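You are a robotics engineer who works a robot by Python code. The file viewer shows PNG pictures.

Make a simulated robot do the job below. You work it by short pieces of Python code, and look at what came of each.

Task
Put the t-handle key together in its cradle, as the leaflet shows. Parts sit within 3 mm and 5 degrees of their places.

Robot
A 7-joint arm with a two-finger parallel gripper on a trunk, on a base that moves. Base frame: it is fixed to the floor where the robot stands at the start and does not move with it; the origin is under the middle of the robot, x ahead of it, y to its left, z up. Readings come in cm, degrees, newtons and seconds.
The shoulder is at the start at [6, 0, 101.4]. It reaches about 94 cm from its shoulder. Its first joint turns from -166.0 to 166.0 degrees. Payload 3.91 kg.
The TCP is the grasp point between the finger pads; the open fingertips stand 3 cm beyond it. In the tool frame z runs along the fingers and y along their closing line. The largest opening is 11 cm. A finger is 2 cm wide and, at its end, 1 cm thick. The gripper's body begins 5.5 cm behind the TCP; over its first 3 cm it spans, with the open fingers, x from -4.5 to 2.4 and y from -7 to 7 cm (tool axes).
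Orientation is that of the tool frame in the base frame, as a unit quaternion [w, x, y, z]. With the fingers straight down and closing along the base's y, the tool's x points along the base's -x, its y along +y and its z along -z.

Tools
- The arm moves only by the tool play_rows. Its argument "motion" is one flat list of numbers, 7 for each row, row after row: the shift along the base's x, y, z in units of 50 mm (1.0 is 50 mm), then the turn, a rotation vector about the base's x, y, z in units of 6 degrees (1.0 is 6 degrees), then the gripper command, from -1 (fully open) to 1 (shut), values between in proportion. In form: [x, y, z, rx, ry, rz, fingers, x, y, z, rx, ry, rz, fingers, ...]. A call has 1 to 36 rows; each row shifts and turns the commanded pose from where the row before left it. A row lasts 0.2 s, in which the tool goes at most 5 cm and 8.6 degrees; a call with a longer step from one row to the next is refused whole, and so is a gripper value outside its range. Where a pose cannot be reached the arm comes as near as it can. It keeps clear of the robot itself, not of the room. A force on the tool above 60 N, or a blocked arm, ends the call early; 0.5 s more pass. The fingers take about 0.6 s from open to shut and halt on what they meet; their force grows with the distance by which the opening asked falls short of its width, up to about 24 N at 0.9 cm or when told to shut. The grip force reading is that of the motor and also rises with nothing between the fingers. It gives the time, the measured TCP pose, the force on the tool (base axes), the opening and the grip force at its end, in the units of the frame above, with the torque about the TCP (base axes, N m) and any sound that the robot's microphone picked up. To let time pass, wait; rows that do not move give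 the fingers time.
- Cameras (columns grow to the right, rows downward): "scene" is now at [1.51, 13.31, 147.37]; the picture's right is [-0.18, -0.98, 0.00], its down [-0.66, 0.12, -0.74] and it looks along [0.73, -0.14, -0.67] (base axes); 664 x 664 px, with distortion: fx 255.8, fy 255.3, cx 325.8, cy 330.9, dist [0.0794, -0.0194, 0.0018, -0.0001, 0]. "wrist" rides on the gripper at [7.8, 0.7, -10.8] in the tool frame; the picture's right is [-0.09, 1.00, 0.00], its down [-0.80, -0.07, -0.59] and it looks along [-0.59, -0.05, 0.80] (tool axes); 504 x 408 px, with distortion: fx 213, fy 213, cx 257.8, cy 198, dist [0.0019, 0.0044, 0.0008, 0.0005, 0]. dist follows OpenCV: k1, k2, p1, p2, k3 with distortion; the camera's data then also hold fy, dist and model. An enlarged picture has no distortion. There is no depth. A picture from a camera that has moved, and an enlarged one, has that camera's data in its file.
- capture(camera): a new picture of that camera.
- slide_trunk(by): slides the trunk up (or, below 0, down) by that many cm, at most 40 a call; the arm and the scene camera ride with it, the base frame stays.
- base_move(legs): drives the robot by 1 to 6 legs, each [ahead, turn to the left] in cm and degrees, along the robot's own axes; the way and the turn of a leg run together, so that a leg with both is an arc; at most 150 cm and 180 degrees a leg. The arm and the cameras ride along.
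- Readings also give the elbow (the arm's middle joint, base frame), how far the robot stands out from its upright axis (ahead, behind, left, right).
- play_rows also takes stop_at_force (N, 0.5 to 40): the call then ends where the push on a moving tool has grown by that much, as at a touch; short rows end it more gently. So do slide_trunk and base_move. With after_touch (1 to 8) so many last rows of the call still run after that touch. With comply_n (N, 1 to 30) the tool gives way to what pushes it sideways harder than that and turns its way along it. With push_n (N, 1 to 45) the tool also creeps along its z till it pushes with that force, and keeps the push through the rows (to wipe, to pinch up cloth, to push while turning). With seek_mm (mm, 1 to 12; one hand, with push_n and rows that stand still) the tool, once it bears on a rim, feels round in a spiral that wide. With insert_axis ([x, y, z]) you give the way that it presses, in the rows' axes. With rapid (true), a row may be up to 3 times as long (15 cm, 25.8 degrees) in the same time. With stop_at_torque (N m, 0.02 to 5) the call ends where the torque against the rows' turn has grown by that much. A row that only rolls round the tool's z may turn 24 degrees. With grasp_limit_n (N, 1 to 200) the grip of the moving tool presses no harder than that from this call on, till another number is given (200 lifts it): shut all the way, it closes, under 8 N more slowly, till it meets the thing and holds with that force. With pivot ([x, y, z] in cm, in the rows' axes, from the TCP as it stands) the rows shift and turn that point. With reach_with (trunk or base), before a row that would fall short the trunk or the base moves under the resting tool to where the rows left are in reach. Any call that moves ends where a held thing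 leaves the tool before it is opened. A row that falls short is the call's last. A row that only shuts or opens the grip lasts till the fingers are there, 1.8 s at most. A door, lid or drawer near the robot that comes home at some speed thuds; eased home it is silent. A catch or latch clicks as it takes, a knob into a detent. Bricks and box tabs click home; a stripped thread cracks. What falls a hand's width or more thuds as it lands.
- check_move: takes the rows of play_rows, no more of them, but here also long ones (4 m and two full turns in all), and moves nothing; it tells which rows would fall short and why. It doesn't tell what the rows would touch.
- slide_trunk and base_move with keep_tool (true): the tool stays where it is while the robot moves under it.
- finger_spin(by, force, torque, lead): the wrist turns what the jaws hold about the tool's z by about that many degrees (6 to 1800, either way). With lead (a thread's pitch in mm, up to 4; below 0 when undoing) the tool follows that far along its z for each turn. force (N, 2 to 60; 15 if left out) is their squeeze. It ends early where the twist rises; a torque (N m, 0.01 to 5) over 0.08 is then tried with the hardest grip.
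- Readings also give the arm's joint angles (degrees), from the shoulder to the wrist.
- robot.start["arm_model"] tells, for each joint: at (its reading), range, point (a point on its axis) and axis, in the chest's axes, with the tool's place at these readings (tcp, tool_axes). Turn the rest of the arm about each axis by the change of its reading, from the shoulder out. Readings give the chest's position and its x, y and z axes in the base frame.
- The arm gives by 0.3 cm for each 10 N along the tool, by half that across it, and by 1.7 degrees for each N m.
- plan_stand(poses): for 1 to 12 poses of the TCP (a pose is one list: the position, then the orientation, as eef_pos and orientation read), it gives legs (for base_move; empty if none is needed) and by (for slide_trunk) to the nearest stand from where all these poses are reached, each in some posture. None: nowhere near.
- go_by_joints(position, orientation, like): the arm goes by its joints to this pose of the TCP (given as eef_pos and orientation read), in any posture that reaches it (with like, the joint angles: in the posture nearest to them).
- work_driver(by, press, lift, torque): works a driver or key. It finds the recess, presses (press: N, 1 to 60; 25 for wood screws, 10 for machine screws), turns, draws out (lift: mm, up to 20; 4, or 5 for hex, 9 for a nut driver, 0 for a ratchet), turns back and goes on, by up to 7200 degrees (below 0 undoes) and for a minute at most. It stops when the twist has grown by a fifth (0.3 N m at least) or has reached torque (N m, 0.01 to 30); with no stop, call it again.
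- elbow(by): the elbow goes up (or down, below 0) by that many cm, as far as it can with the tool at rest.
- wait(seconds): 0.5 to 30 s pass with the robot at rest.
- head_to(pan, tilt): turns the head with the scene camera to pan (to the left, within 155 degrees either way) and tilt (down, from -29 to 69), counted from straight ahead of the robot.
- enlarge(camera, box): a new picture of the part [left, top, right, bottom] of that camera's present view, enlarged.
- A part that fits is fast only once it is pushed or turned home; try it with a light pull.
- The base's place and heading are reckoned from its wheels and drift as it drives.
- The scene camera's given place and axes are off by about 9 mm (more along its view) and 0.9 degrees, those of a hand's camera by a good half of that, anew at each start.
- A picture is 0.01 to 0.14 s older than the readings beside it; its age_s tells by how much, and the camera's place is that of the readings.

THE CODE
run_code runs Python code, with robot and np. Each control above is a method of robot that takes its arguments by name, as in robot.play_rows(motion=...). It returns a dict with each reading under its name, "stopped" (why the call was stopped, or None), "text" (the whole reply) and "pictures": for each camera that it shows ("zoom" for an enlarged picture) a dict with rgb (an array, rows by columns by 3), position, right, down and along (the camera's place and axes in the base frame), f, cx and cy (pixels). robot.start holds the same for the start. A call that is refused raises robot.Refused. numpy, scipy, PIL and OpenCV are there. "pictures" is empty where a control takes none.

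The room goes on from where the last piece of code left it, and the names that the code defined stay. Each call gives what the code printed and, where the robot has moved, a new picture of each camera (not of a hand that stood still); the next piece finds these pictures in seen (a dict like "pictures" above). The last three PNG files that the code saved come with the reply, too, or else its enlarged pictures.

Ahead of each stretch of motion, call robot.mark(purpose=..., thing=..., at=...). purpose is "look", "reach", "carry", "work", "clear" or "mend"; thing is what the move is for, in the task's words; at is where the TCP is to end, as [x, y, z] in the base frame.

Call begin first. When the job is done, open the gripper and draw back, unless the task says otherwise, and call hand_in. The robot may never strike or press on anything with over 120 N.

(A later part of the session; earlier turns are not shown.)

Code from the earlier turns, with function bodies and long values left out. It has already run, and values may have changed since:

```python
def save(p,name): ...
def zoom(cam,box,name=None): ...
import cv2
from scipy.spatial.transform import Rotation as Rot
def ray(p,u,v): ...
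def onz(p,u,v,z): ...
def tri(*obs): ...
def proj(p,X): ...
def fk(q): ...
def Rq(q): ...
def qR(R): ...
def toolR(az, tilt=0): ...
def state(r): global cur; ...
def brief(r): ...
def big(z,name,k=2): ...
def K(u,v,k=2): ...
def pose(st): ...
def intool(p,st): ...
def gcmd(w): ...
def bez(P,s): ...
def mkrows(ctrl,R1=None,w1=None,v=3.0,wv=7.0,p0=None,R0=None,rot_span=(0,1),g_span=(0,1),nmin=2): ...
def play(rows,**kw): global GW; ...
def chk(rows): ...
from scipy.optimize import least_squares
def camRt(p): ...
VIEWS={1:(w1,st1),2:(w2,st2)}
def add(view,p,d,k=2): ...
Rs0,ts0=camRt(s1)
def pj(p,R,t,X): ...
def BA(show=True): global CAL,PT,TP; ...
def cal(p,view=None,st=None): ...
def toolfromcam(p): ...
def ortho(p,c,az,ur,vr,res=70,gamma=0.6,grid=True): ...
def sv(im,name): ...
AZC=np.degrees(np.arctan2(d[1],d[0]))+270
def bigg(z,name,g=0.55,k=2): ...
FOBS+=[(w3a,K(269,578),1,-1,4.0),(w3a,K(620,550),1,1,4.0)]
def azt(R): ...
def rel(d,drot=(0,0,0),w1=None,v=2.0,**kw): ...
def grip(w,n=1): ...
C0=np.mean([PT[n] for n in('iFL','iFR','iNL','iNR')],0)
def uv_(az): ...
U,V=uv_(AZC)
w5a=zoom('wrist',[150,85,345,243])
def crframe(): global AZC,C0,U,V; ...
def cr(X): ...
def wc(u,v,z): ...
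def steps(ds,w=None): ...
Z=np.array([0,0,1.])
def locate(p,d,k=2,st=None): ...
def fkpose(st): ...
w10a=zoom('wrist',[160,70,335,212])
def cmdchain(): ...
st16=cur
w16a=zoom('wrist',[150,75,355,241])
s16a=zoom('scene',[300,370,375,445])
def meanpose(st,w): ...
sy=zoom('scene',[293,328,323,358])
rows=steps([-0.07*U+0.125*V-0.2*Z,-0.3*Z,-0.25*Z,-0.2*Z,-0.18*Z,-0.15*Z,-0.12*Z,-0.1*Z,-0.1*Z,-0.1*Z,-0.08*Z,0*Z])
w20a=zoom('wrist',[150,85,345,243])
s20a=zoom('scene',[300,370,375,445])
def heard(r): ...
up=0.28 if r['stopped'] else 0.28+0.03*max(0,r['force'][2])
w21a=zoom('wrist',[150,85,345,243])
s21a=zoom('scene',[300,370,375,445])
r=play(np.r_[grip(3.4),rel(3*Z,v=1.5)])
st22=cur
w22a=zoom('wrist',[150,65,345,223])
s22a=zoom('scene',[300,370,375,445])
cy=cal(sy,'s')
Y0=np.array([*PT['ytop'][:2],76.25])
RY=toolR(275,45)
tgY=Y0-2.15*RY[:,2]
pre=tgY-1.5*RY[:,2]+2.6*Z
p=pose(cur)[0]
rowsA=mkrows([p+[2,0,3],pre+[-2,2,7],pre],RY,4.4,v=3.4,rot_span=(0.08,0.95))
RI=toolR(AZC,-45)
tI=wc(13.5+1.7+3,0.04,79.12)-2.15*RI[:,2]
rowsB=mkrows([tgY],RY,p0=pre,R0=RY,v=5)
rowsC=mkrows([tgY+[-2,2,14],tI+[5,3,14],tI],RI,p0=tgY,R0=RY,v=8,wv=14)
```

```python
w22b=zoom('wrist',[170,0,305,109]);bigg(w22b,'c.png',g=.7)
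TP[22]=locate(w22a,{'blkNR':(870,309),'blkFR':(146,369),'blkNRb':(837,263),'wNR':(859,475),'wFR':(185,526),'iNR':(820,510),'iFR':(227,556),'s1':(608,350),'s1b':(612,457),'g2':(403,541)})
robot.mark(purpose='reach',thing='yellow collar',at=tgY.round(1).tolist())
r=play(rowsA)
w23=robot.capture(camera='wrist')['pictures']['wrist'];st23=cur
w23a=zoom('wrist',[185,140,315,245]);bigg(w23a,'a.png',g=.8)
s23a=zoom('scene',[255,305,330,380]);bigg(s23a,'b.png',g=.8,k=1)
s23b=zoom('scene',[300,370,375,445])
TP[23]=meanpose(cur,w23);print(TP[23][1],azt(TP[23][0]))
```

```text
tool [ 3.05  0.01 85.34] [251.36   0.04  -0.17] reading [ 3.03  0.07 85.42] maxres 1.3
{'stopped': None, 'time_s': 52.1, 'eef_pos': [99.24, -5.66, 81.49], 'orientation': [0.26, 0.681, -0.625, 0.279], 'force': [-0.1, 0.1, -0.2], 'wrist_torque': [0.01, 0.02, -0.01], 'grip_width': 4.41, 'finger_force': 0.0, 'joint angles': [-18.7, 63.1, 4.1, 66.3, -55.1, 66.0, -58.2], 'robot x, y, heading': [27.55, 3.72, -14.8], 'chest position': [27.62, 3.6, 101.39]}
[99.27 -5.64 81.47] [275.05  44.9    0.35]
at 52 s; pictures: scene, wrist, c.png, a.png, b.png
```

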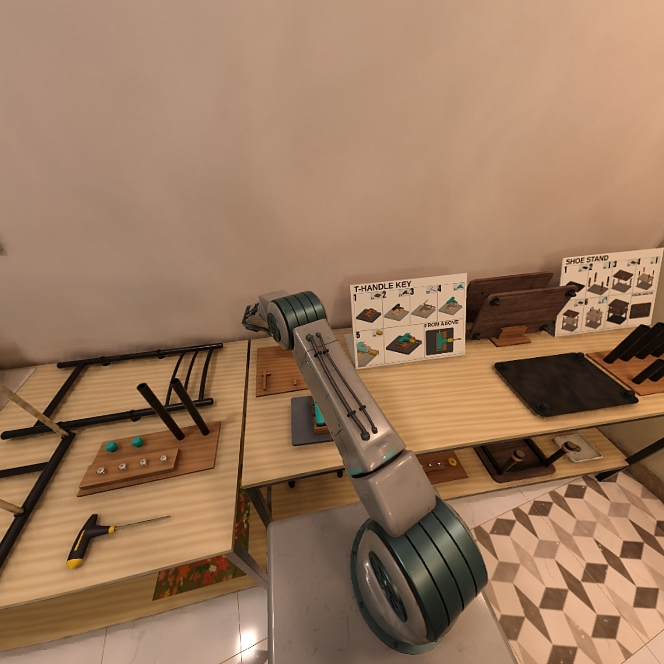

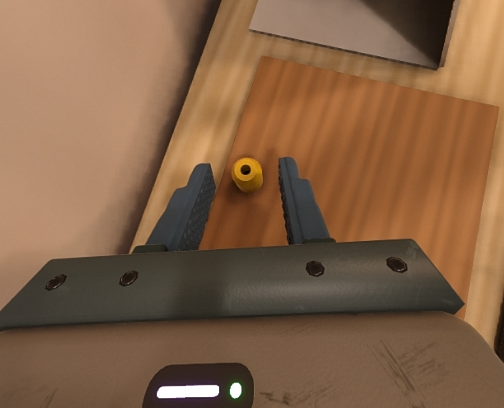

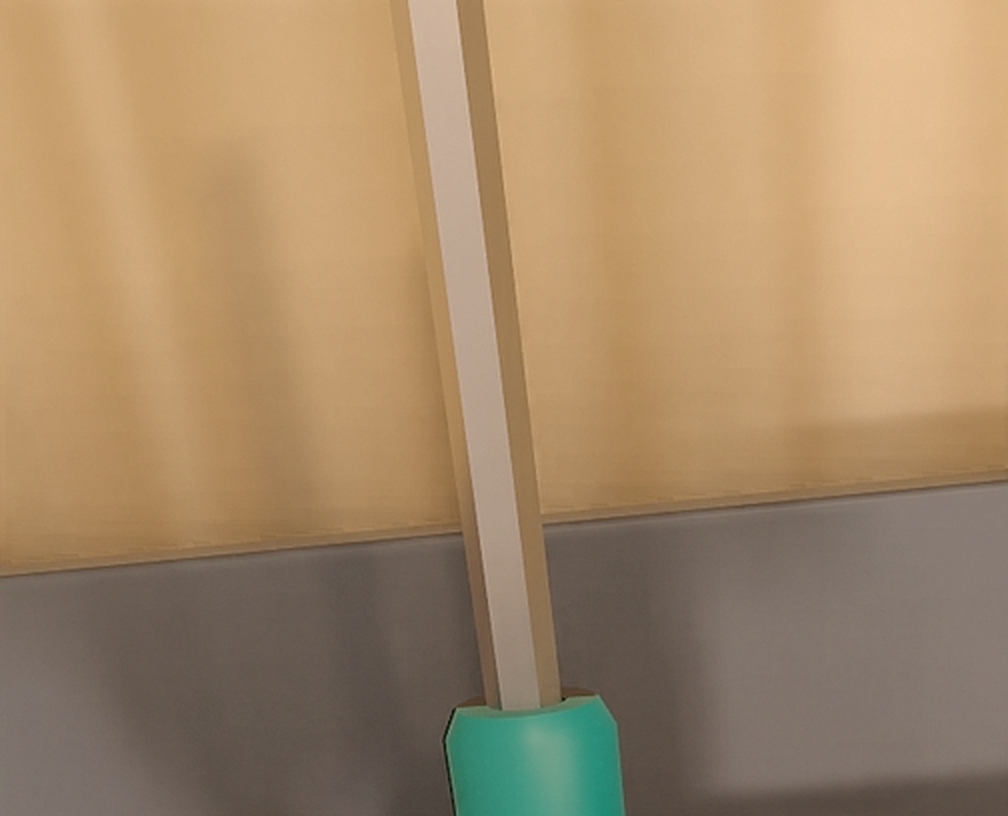

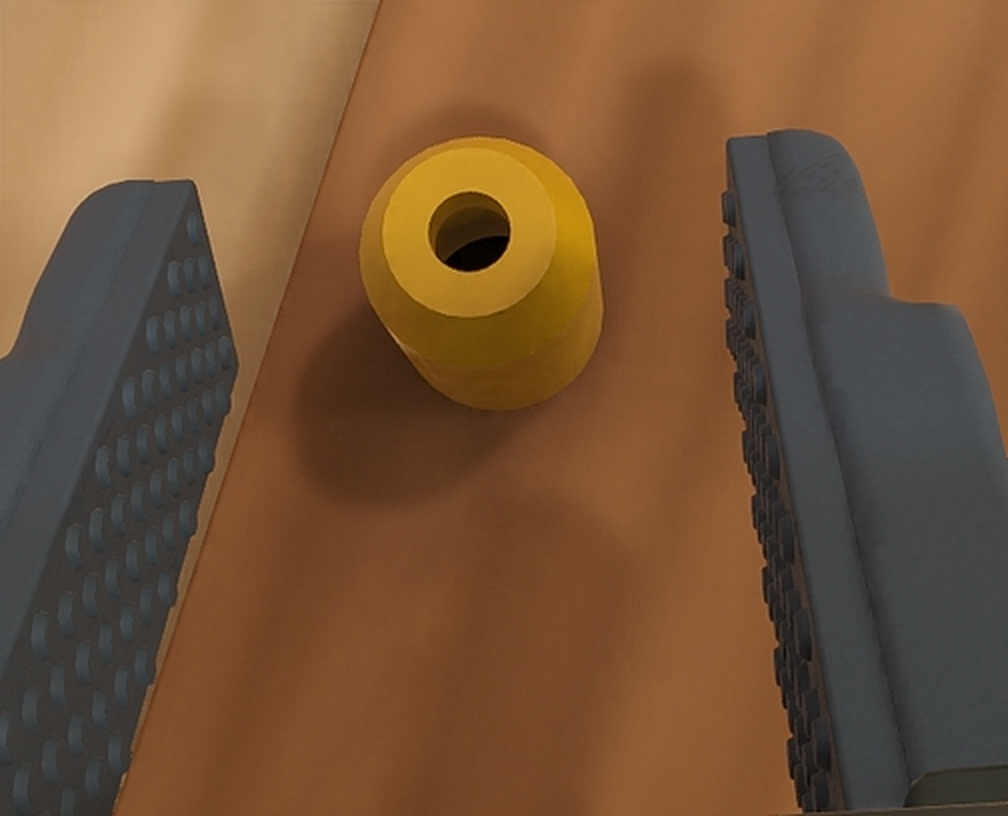

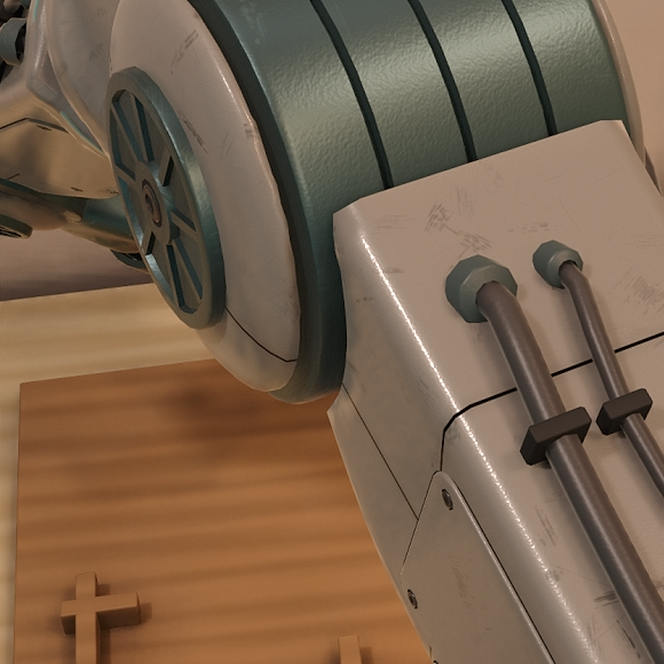

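```python
w23b=zoom('wrist',[215,10,305,83]);big(w23b,'a.png',1)
w23c=zoom('wrist',[414,55,504,128]);big(w23c,'b.png',1)
```

```text
at 52 s; pictures: a.png, b.png
```

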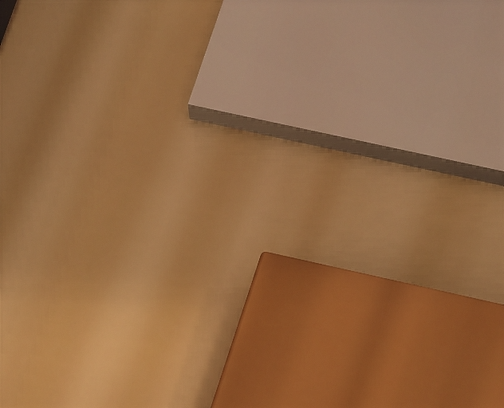

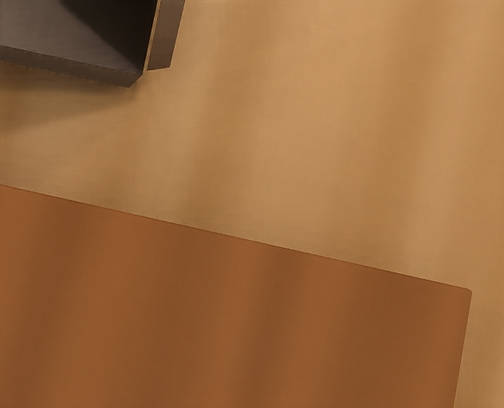

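```python
TPold=dict(TP)
VIEWS[23]=(w23,st23)
add(23,w23b,{'leafback':(188,104),'bFR':(262,251)},1);add(23,w23c,{'bNR':(472,290),'leaf':(169,67)},1);add(23,w23a,{'ytop':(469.5,231.5)})
FOBS+=[(w23a,K(192,179),1,-1,4.41),(w23a,K(239,362),-1,-1,4.41),(w23a,K(727,137),1,1,4.41)]
BA(False);crframe()
print({n:PT[n].round(2).tolist() for n in ['ytop','bNR','bFR','Bchan','blkNR']},C0,AZC)
R,t=TP[23];print(t,azt(R))
c=cal(w23a,23);yt=PT['ytop'];zb=PT['bFR'][2]
print('tip dia',np.linalg.norm(onz(c,*K(383,232),yt[2])-onz(c,*K(556,232),yt[2])),'hole',np.linalg.norm(onz(c,*K(428,232),yt[2])-onz(c,*K(511,232),yt[2])))
print('base r',np.linalg.norm((onz(c,*K(503,410),zb)-yt)[:2]),np.linalg.norm((onz(c,*K(604,308),zb)-yt)[:2]))
```

```text
cost 78.63777724786203 n 255
wrist rot [-0.02  0.09 -0.2 ] +- [0.06 0.07 0.06] pos [ 7.23  1.46 -9.87] +- [0.03 0.02 0.06] nom [  7.72   0.62 -10.87]
scene [0.48 0.42 0.12] [ 0.07  0.4  -1.46] fp [-0.03  0.08 -0.05]
view 1 [0.04 0.07 0.12] [ 0.01 -0.02 -0.01]
view 2 [-0.12 -0.04  0.01] [0.06 0.04 0.02]
view 3 [-0.02  0.   -0.04] [-0.06 -0.03  0.07]
view 5 [0.07 0.07 0.02] [-0.11 -0.02  0.05]
view 10 [-0.04 -0.1   0.  ] [-0.    0.   -0.09]
view 11 [ 0.06  0.01 -0.05] [0.06 0.05 0.01]
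view 23 [-0.07  0.04 -0.12] [ 0.02  0.05 -0.05]
big: [('s', 's1', [0.4, -1.7]), (1, 'bNR', [3.1, -0.9]), ('f', (-1, -1, 4.41), [0.2, 2.0])]
{'ytop': [99.6, -8.31, 77.96], 'bNR': [77.53, -15.17, 74.64], 'bFR': [98.73, -21.03, 74.63], 'Bchan': [70.01, 0.57, 79.17], 'blkNR': [63.33, -2.29, 77.91]} [70.23  0.11 78.63] 251.3916082767499
[99.26 -5.61 81.44] [275.01  44.91   0.35]
tip dia 1.698181709860288 hole 0.8147291341610731
base r 1.1930113214178002 1.2102494041756062
at 52 s; pictures: none, as the robot has not moved
```

```python
Y0=np.array([yt[0],yt[1],zb+1.72]);tgY=Y0-2.15*R[:,2];print(tgY)
rows=np.r_[mkrows([tgY],toolR(275,45),p0=t,R0=R,v=1.2),grip(4.4),grip(0)]
r=play(rows);heard(r)
w24=robot.capture(camera='wrist')['pictures']['wrist'];st24=cur
w24a=zoom('wrist',[175,135,310,244]);bigg(w24a,'a.png',g=.8)
w24b=zoom('wrist',[215,0,305,73]);big(w24b,'b.png',1)
TP[24]=meanpose(cur,w24);print(TP[24][1],azt(TP[24][0]))
```

```text
[99.49 -6.8  77.88]
{'stopped': None, 'time_s': 53.9, 'eef_pos': [99.69, -6.84, 77.87], 'orientation': [0.258, 0.681, -0.623, 0.284], 'force': [-0.6, 0.5, 0.3], 'wrist_torque': [0.0, 0.0, 0.0], 'grip_width': 2.25, 'finger_force': 24.3, 'joint angles': [-18.2, 66.9, 2.9, 64.8, -56.3, 63.0, -56.7], 'robot x, y, heading': [27.55, 3.72, -14.8], 'chest position': [27.62, 3.6, 101.38]}
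['mean force: [-0.11, 0.19, 0.16]']
[99.62 -6.89 77.93] [274.93  45.12  -0.19]
at 54 s; pictures: scene, wrist, a.png, b.png
```

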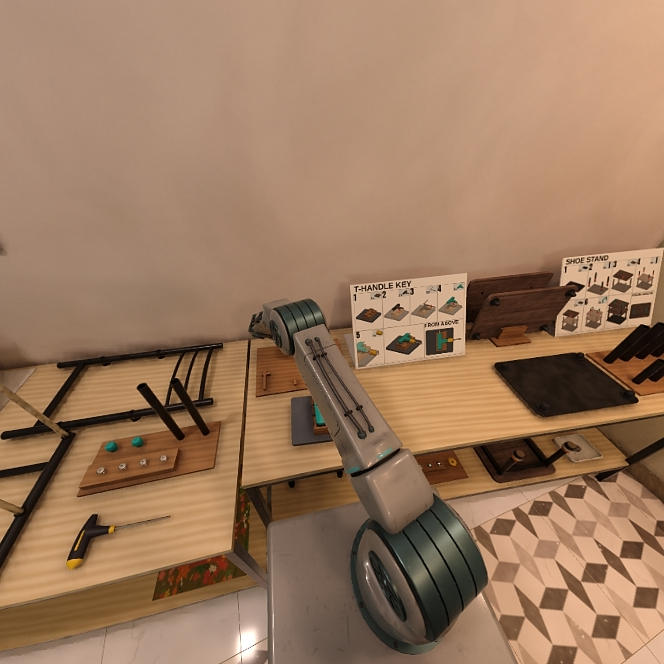

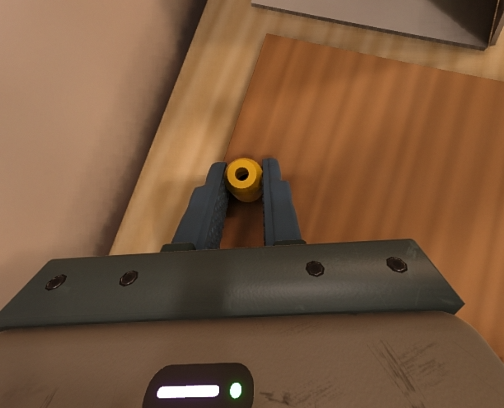

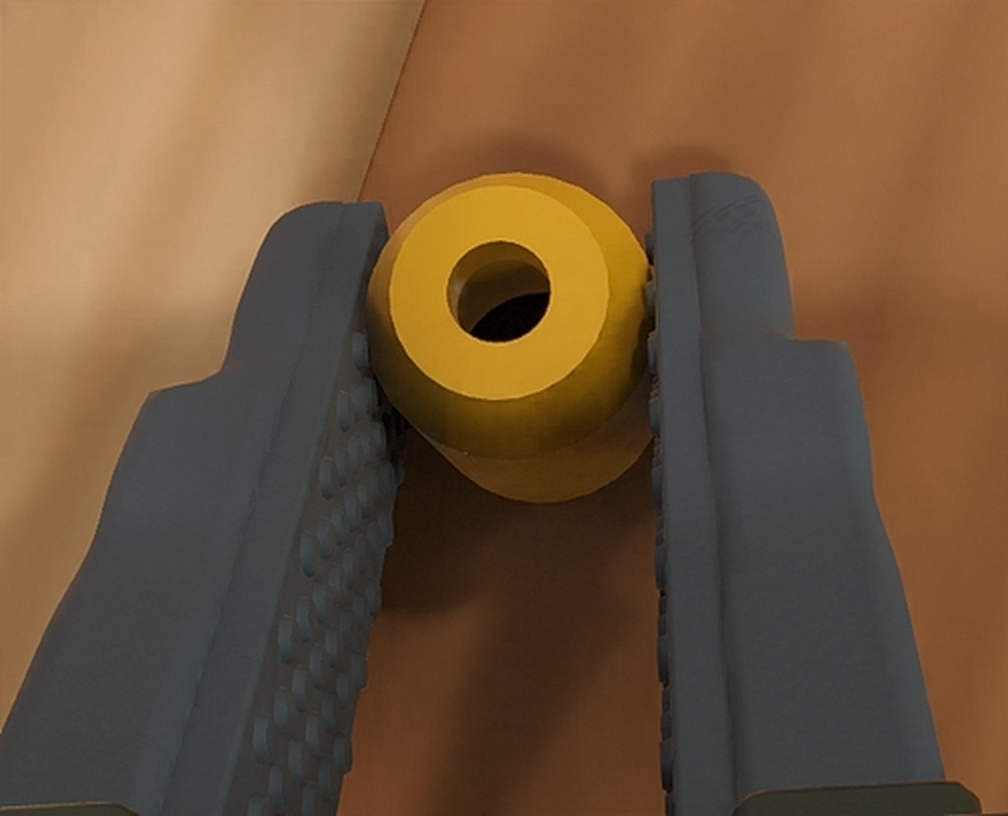

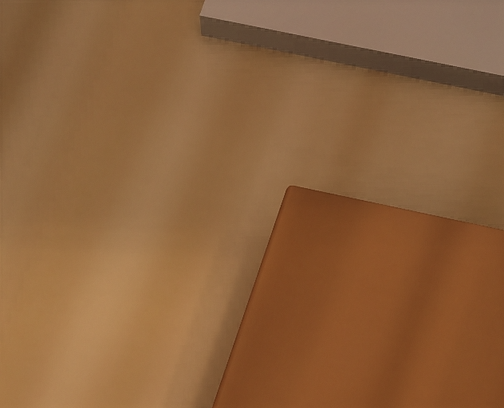

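```python
def collar_pts(tip,ax,L=3.33,Lt=0.8,r0=0.849,r1=1.2,n=120):
    e1=np.cross(ax,[0.1,1,0.05]);e1/=np.linalg.norm(e1);e2=np.cross(ax,e1);a=np.linspace(0,2*np.pi,n,endpoint=False)
    circ=np.cos(a)[:,None]*e1+np.sin(a)[:,None]*e2
    return [tip+r0*circ,tip+Lt*ax+r1*circ,tip+L*ax+r1*circ,tip+0.407*circ]
def circ_res(p,uv,c,ax,r):
    o,d=ray(p,*uv);X=o+d*((c-o)@ax)/(d@ax);return np.linalg.norm(X-c)-r
def over(p,curves,name,k=2,g=.8):
    im=cv2.resize((255*(p['rgb']/255.)**g).astype(np.uint8),None,fx=k,fy=k,interpolation=cv2.INTER_CUBIC)
    for C in curves:
        for u,v in (proj(p,C)+.5)*k-.5: cv2.circle(im,(int(round(u)),int(round(v))),1,(255,0,255),-1)
    sv(im,name)
ct=cal(w24a,'tool');R24=TP[24][0];ax0=R24.T@(-Z);tip0=R24.T@(yt-TP[24][1]);print(tip0,ax0)
tipP=[(389,292),(609,292),(499,185),(499,400)];holeP=[(446.5,292),(551.5,292),(499,240),(499,343.5)];baseP=[(545,502),(600,490),(490,489)]
def fitcollar(ct,tipP,holeP,baseP,wa=1.0):
    def res(x):
        tip=tip0+x[:3];ax=Rot.from_rotvec(x[3:]).apply(ax0)
        return np.r_[np.array([circ_res(ct,K(*q),tip,ax,.849) for q in tipP]+[circ_res(ct,K(*q),tip,ax,.407) for q in holeP]+[circ_res(ct,K(*q),tip+3.33*ax,ax,1.2) for q in baseP])/.008,x[:3]/.1,x[3:]/np.radians(wa)]
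    s=least_squares(res,np.zeros(6));print(s.x[:3],np.degrees(s.x[3:]),s.fun.round(1));return tip0+s.x[:3],Rot.from_rotvec(s.x[3:]).apply(ax0)
tipT,axT=fitcollar(ct,tipP,holeP,baseP);print(tipT,axT.round(4).tolist())
over(ct,collar_pts(tipT,axT),'a.png')
TP[22]=locate(w22a,{'blkNR':(870,309),'blkFR':(146,369),'blkNRb':(837,263),'wNR':(859,475),'wFR':(185,526),'iNR':(820,510),'iFR':(227,556),'s1':(608,350),'s1b':(612,457),'g2':(403,541)},st=st22)
TP[16]=locate(w16a,{'blkNR':(815,569),'blkNRb':(789,502),'wNR':(806,697),'iNR':(774,722),'s2':(414,623)},st=st16)
print('end top earlier',cr(tri((cal(w16a,16),*K(430,79)),(cal(s16a,'s'),*K(1145,595)))[0]))
c=cal(w22b,22);zk=PT['Bchan'][2]
print('key top line',cr(onz(c,*K(433,2),zk+.32)),cr(onz(c,*K(519,700),zk+.32)),'neck',cr(onz(c,*K(457,708),zk)),cr(onz(c,*K(599,695),zk)))
print('end top scene',cr(onz(cal(s22a,'s'),*K(1142,593),zk+.32)),cr(onz(cal(s22a,'s'),*K(794,631),zk+.32)))
```

```text
[1.03 0.15 0.98] [-0.71  0.    0.71]
[ 0.15 -0.14 -0.17] [-0.18 -0.03 -0.18] [ 0.8  0.3  0.4  0.3 -0.1  0.2  0.3  0.4 -0.3  0.3  0.1  1.5 -1.4 -1.7 -0.2 -0.  -0.2]
[1.18 0.01 0.8 ] [-0.7089, 0.0077, 0.7052]
tool [ 3.05  0.02 85.34] [251.37   0.04  -0.18] reading [ 3.03  0.07 85.42] maxres 1.4
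tool [ 8.62 -0.   84.03] [251.59  -0.07  -0.07] reading [ 8.57 -0.02 84.1 ] maxres 0.7
end top earlier [13.47  0.04 79.49]
key top line [12.18  0.06 79.49] [ 7.52  0.07 79.49] neck [ 7.44  0.68 79.17] [ 7.44 -0.64 79.17]
end top scene [13.42  0.07 79.49] [ 7.52  0.07 79.49]
at 54 s; pictures: a.png
```

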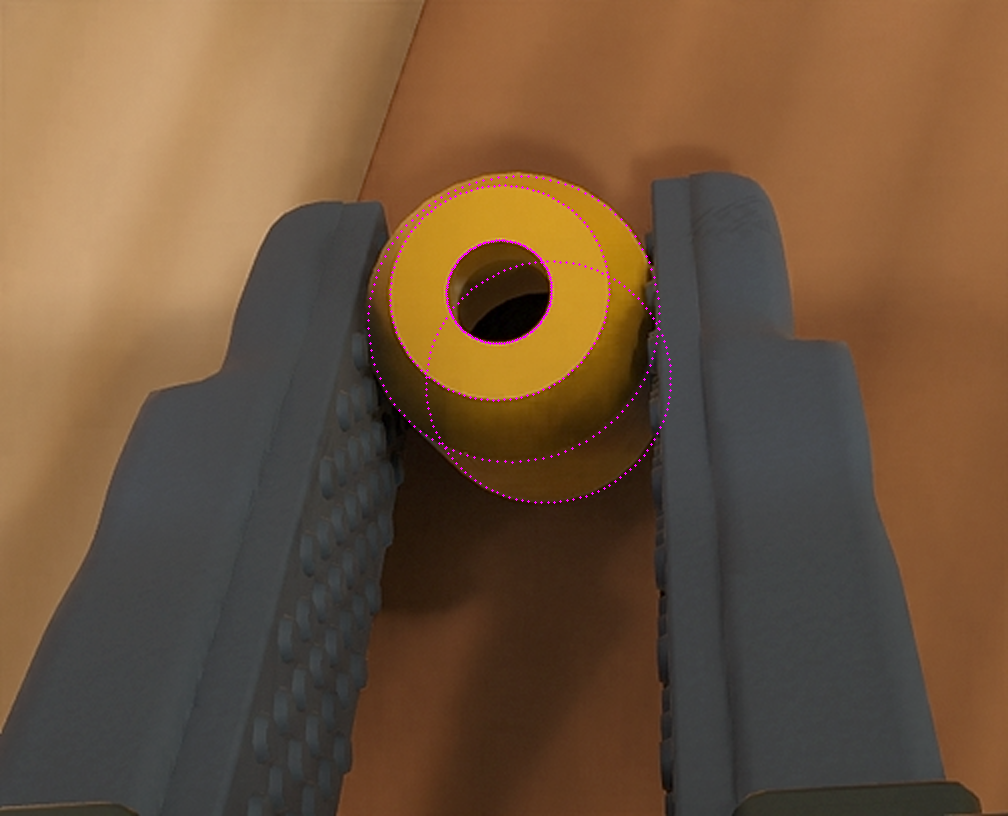

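```python
tipT=np.array([1.12,0.0,0.9])
def Rins(ax):
    R0=toolR(AZC,-45);a=R0@ax;rv=np.cross(a,-U);return Rot.from_rotvec(rv).as_matrix()@R0
RI=Rins(np.array([-0.7089,0.004,0.7052]));print(azt(RI))
def tcp_for(u,v,z,R=None): return wc(u,v,z)-(RI if R is None else R)@tipT
t1=tcp_for(18.4,0.065,79.18+3.2);tfin=tcp_for(8.3,0.05,79.18);print(t1,tfin)
R,t=TP[24]
rows=mkrows([t+[0,1,11],t+[-18,4,12],t1+[0,-1,7],t1],RI,0,p0=t,R0=R,rot_span=(0.1,0.95),v=3.3,wv=7.5);print(len(rows))
hand=np.array([[x,y,z] for x in(-4.5,2.6) for y in(-7,7) for z in(-5.5,-11)]+[[x,y,z] for x in(6,10.5) for y in(-2,3) for z in(-8.5,-13)]+[[x,y,z] for x in(-5,5) for y in(-5,5) for z in(-15,-25)]+[[0,0,4.2]])
L0=np.array([81.5,-19.4,74.3]);L1=np.array([94.5,-22,102]);Ld=np.array([-.30,-.954,0])
leafP=np.array([L0+(L1-L0)*a+Ld*b for a in np.linspace(0,1,20) for b in np.linspace(0,42,25)])
asm=np.array([wc(u,0,79.5) for u in range(0,14)]+[wc(0,v,80.4) for v in range(-5,8)])
def sim(rows,p,R):
    out=[]
    for x in rows:
        p=p+x[:3]*5;R=Rot.from_rotvec(np.radians(x[3:6]*6)).as_matrix()@R;H=p+hand@R.T
        out.append([np.linalg.norm(H[:,None]-leafP,axis=2).min(),np.linalg.norm(H[:,None]-asm,axis=2).min(),H[:,2].min()])
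    return np.array(out)
o=sim(rows,t,R);print(o.T.round(1));c=chk(rows)
assert o[:,0].min()>3 and o[:,1].min()>2 and 'every row' in c['text']
robot.mark(purpose='carry',thing='yellow collar',at=tfin.round(1).tolist())
r=play(rows);heard(r)
w25=robot.capture(camera='wrist')['pictures']['wrist'];st25=cur
w25a=zoom('wrist',[175,135,310,244]);bigg(w25a,'a.png',g=.7)
s25a=zoom('scene',[310,355,395,440]);bigg(s25a,'b.png',g=.7)
```

```text
[251.16 -44.85  -0.  ]
[ 64.47 -17.2   83.81] [67.68 -7.63 80.61]
20
[[14.2 14.2 13.9 13.2 12.1 11.   9.3  8.1  8.2  9.4  9.3  9.4 10.4 11.9 13.2 14.1 14.5 14.4 14.2 14.1]
 [15.3 15.2 14.9 14.3 13.4 12.4 11.7 11.6 11.5  9.8  8.9  8.9  9.5  7.7  6.2  4.9  4.   3.3  2.8  2.6]
 [75.3 76.1 77.5 79.2 81.  82.3 83.1 83.8 84.2 84.5 84.7 84.9 84.9 84.8 84.5 83.9 83.  82.  81.1 80.8]]
every row is in reach
{'stopped': None, 'time_s': 58.3, 'eef_pos': [64.39, -17.06, 83.64], 'orientation': [0.309, -0.538, 0.752, 0.22], 'force': [0.1, -1.6, 0.9], 'wrist_torque': [-0.06, -0.01, 0.01], 'grip_width': 2.25, 'finger_force': 24.1, 'joint angles': [75.8, 49.8, 48.8, 122.0, 4.9, 44.2, -121.9], 'robot x, y, heading': [27.55, 3.72, -14.8], 'chest position': [27.61, 3.58, 101.36]}
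[]
at 58 s; pictures: scene, wrist, a.png, b.png
```

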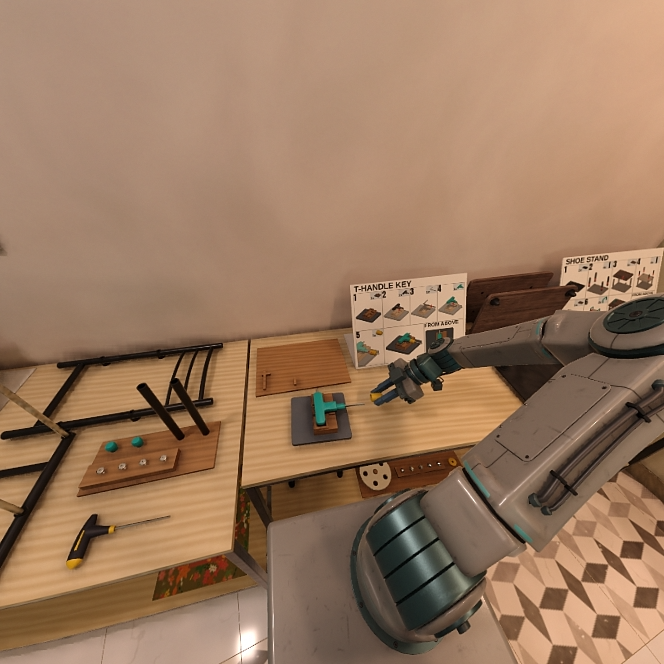

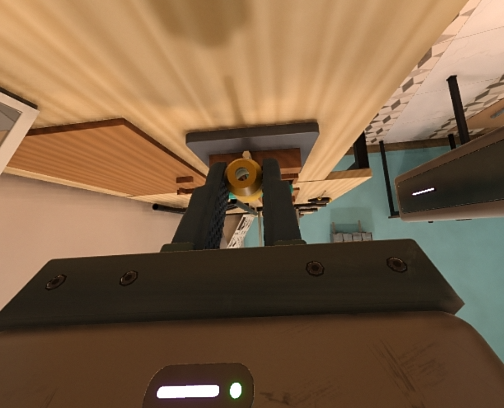

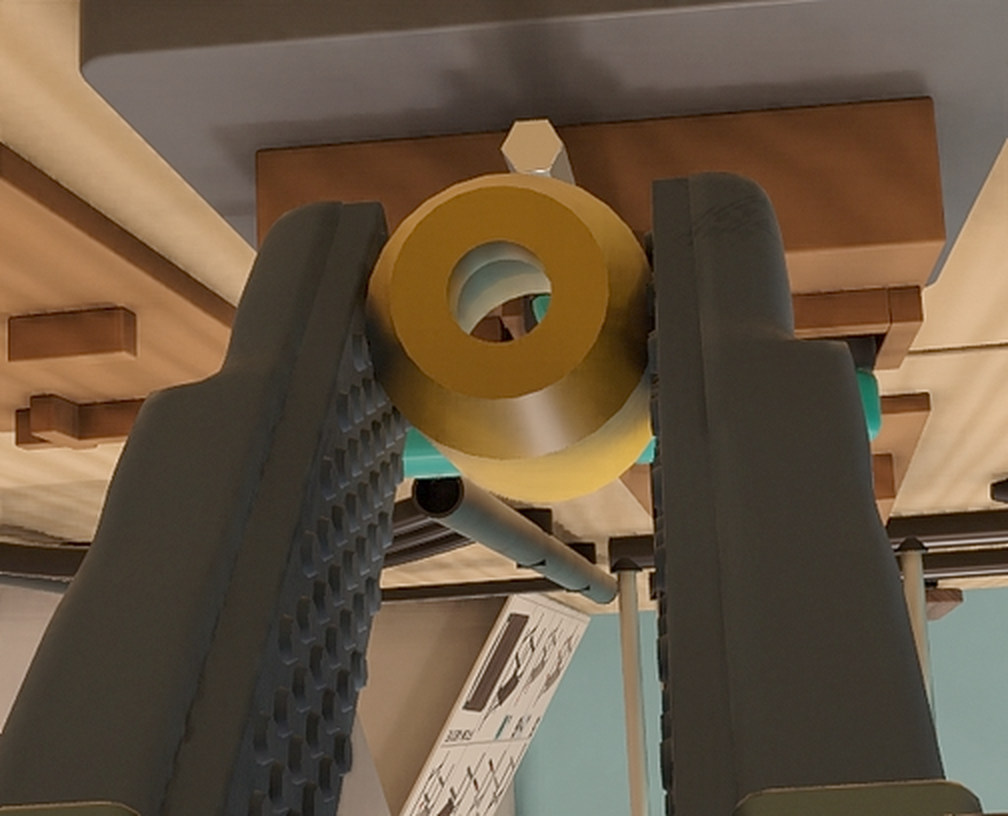

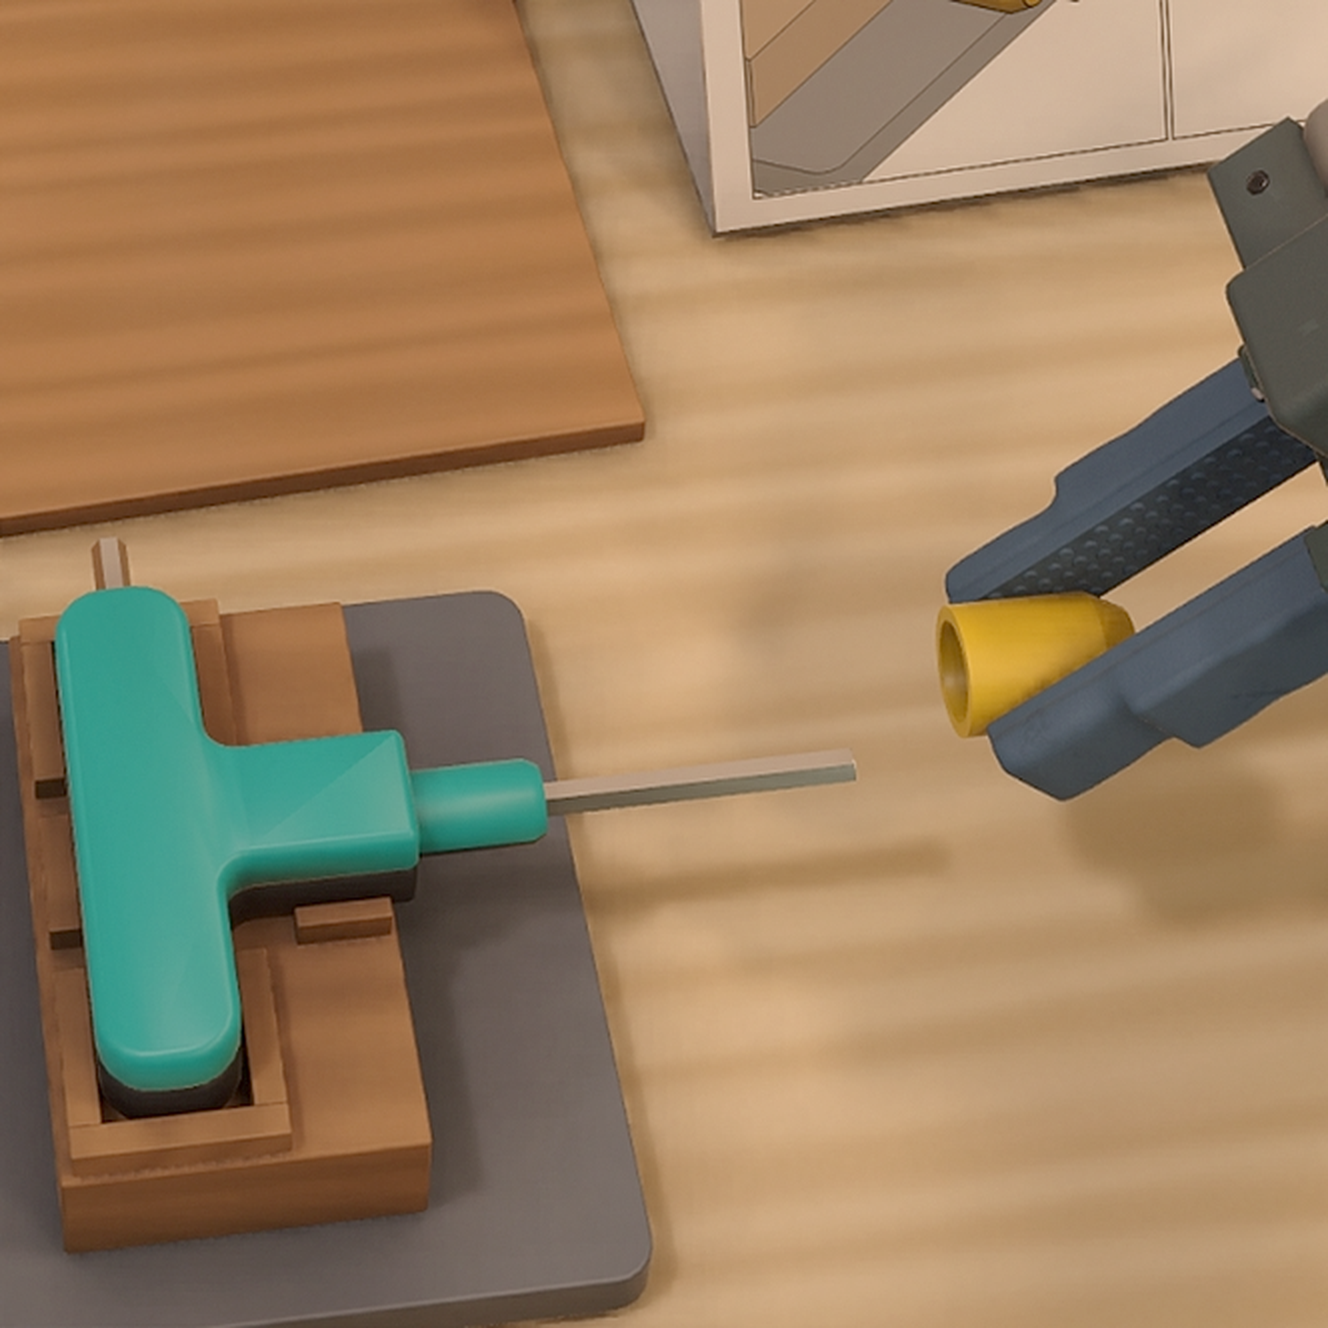

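```python
VIEWS[25]=(w25,st25)
add(25,w25a,{'blkNR':(947,240),'blkNRb':(933,96),'wNR':(923,321),'blkFRb':(256,151),'Kend':(531.5,146.5)})
add(5,w5a,{'blkFRb':(149,267)});add(10,w10a,{'blkFRb':(179,313)})
cs=cal(s25a,'s');print([(proj(cs,PT[n])[0]*2+.5).round(1).tolist() for n in('blkNR','blkFR','bNR','leaf','wFR')])
# bring this scene picture's pixel to the reference scene pose
def toref(p,u,v):
    o,d=ray(p,*K(u,v));q=dict(p);q['position']=o;q['right'],q['down'],q['along']=Rs0.T;return tuple((proj(q,o+80*d)[0]+.5)*2-.5)
add('s',s25a,{'Kend':toref(s25a,854.5,764)})
BA(False);crframe()
print({n:cr(PT[n]).round(2).tolist() for n in ['Kend','Bchan','blkNR','bNR']},AZC)
R,t=TP[25];print(cr(t),azt(R))
ct=cal(w25a,'tool');tip0=np.array([1.12,0,0.9]);tipT,axT=fitcollar(ct,tipP,holeP,baseP,wa=0.5)
print('tip',cr(t+R@tipT),'mouth',cr(t+R@(tipT+3.33*axT)))
s25b=zoom('scene',[358,382,392,416]);cs=cal(s25b,'s')
over(cs,collar_pts(t+R@tipT,R@axT,n=60)[:3],'a.png',k=1)
```

```text
[[431.4, 1141.9], [339.9, 602.2], [645.8, 422.1], [716.7, 233.0], [216.4, 599.2]]
cost 82.9060282494593 n 271
wrist rot [-0.01  0.08 -0.2 ] +- [0.06 0.07 0.05] pos [ 7.22  1.46 -9.84] +- [0.03 0.02 0.05] nom [  7.73   0.63 -10.85]
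scene [0.45 0.43 0.14] [ 0.06  0.41 -1.4 ] fp [-0.03  0.08 -0.03]
view 1 [0.04 0.07 0.12] [ 0.01 -0.03  0.  ]
view 2 [-0.12 -0.04  0.01] [0.06 0.04 0.04]
view 3 [-0.02  0.   -0.05] [-0.05 -0.03  0.08]
view 5 [0.06 0.06 0.03] [-0.11 -0.02  0.06]
view 10 [-0.05 -0.09 -0.01] [-0.01 -0.   -0.08]
view 11 [ 0.06 -0.   -0.05] [0.07 0.05 0.02]
view 23 [-0.07  0.03 -0.12] [ 0.02  0.06 -0.05]
view 25 [0.03 0.01 0.03] [-0.    0.05 -0.11]
big: [('s', 's1', [0.4, -1.7]), (1, 'bNR', [3.1, -0.9]), ('f', (-1, -1, 4.41), [0.2, 2.1])]
{'Kend': [13.51, 0.11, 79.13], 'Bchan': [-0.38, -0.36, 79.14], 'blkNR': [4.48, -5.78, 77.88], 'bNR': [12.16, 11.8, 74.61]} 251.3766390213042
[18.09 -0.07 83.53] [251.23 -44.64  -0.07]
[ 0.06  0.01 -0.09] [-0.15  0.04 -0.16] [ 0.6  0.1  0.2  0.  -0.2  0.1  0.2  0.3 -0.3  0.3 -0.   0.6  0.1 -0.9 -0.3  0.1 -0.3]
tip [18.36 -0.08 82.12] mouth [15.03 -0.09 82.1 ]
at 58 s; pictures: a.png
```

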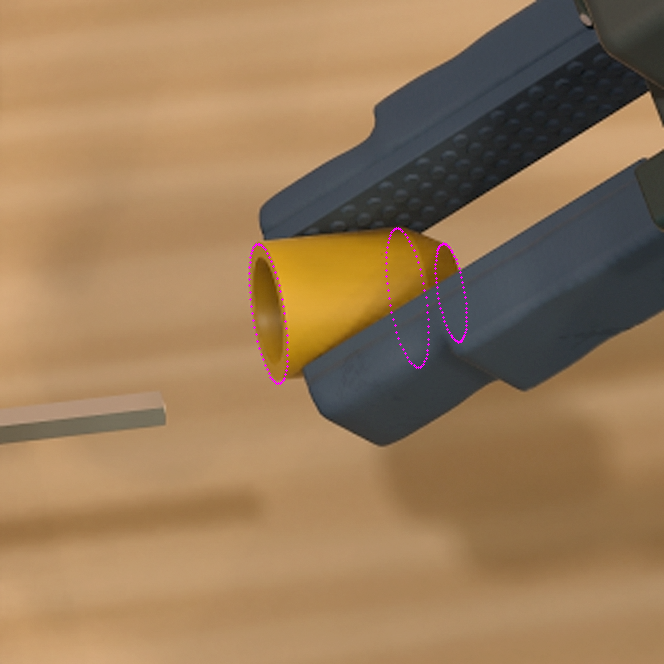

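```python
d=0.19*V-2.99*Z
rows=mkrows([t+d-0.1*U,t+d,t+d-0.5*U,t+d-3.55*U],p0=t,R0=R,v=0.6)
print(len(rows))
r=play(rows,stop_at_force=3.5);heard(r)
w26=robot.capture(camera='wrist')['pictures']['wrist'];st26=cur
w26a=zoom('wrist',[165,125,325,255]);bigg(w26a,'a.png',g=.7)
s26b=zoom('scene',[335,380,385,430]);bigg(s26b,'b.png',g=.7,k=1)
Rm,tm=meanpose(cur,w26);print(cr(tm+Rm@tipT),azt(Rm))
```

```text
14
{'stopped': None, 'time_s': 61.5, 'eef_pos': [65.93, -13.95, 80.74], 'orientation': [0.312, -0.537, 0.752, 0.222], 'force': [0.1, -0.1, 0.9], 'wrist_torque': [0.01, 0.01, -0.02], 'grip_width': 2.25, 'finger_force': 23.5, 'joint angles': [71.6, 53.7, 47.7, 124.0, 4.5, 37.3, -120.7], 'robot x, y, heading': [27.55, 3.72, -14.8], 'chest position': [27.62, 3.59, 101.36]}
[]
[14.94  0.33 79.26] [251.13 -45.09  -0.05]
at 62 s; pictures: scene, wrist, a.png, b.png
```

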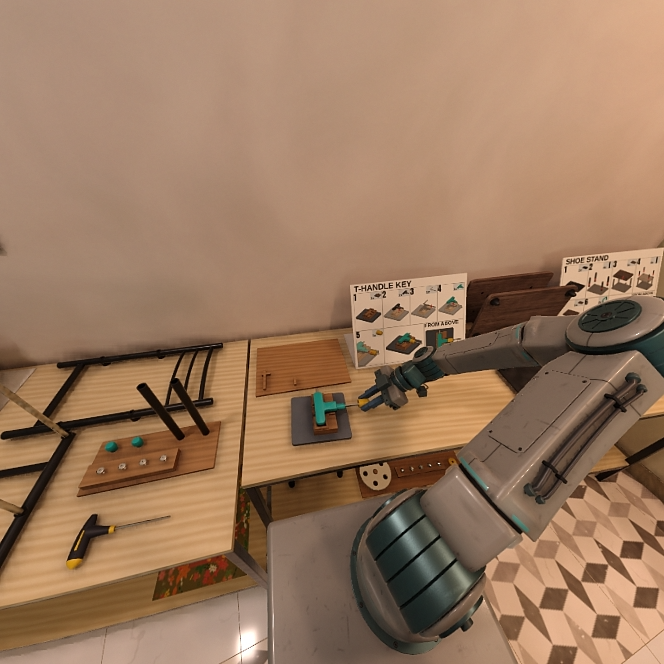

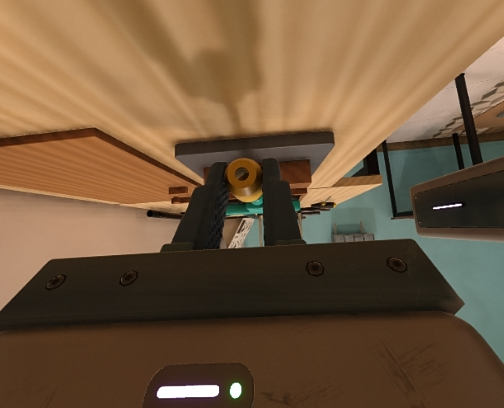

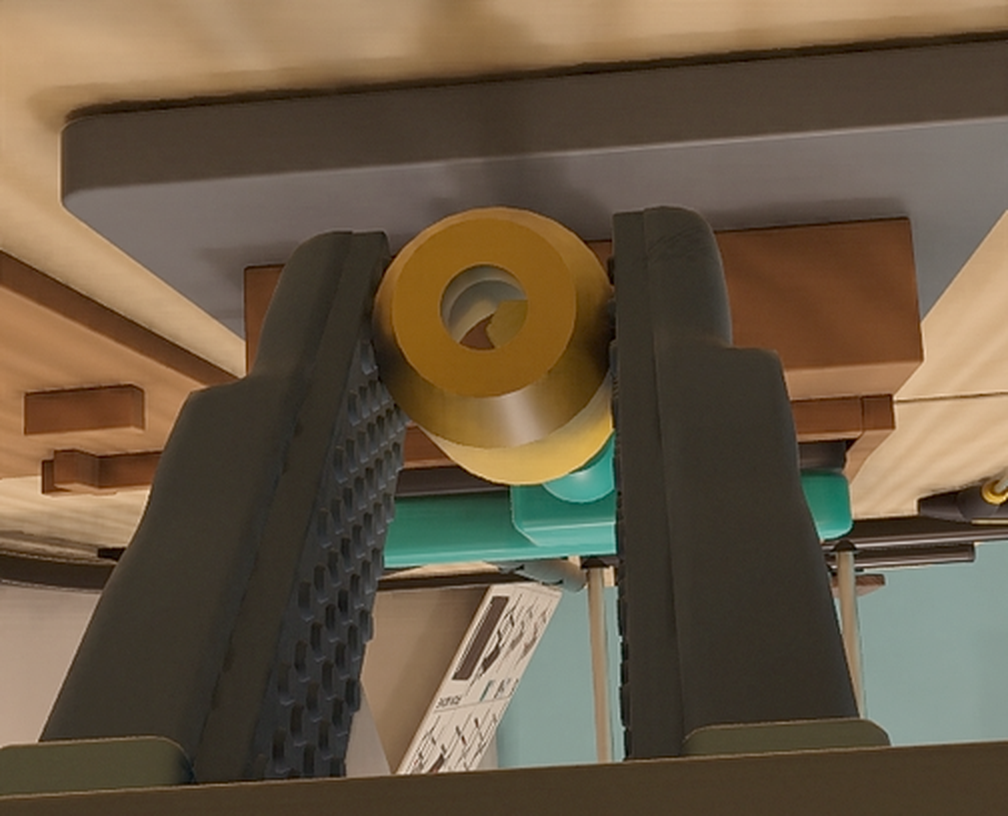

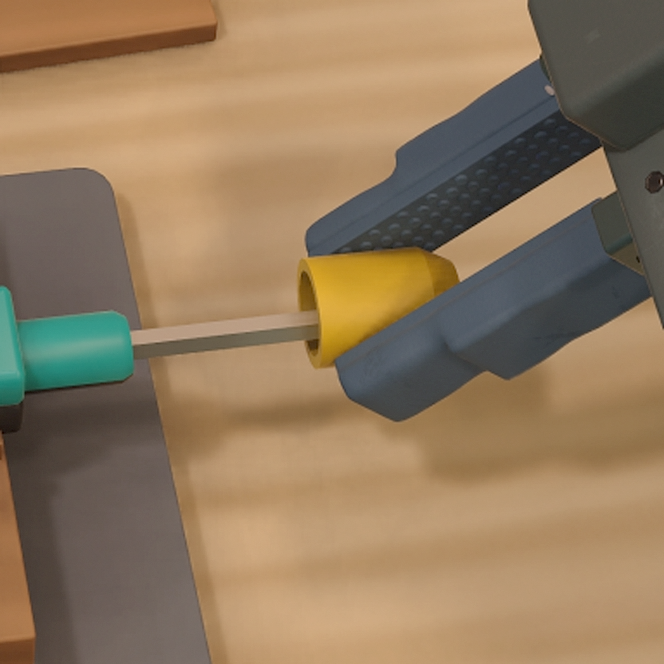

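```python
TP[26]=locate(w26a,{'blkNR':(924,360),'blkNRb':(909,216),'wNR':(895,428),'blkFRb':(244,267)})
R,t=TP[26];print('tip',cr(t+R@tipT),'step',cr(t+R@(tipT+.8*axT)),'mouth',cr(t+R@(tipT+3.33*axT)))
def hexpts(c,r=.346):
    a=np.radians(np.arange(7)*60);P=c+r*(np.cos(a)[:,None]*V+np.sin(a)[:,None]*Z)
    return np.concatenate([np.linspace(P[i],P[i+1],12) for i in range(6)])
w26b=zoom('wrist',[220,155,268,194]);c=cal(w26b,26)
over(c,[hexpts(PT['Kend']),collar_pts(t+R@tipT,R@axT)[3],collar_pts(t+R@(tipT+.8*axT),R@axT)[3]],'a.png',g=.6)
over(cal(s26b,'s'),collar_pts(t+R@tipT,R@axT,n=40)[:3],'b.png',k=2)
```

```text
tool [14.63  0.24 80.7 ] [251.17 -45.01  -0.08] reading [14.7   0.42 80.74] maxres 1.4
tip [14.89  0.23 79.29] step [14.09  0.23 79.29] mouth [11.56  0.23 79.3 ]
at 62 s; pictures: a.png, b.png
```

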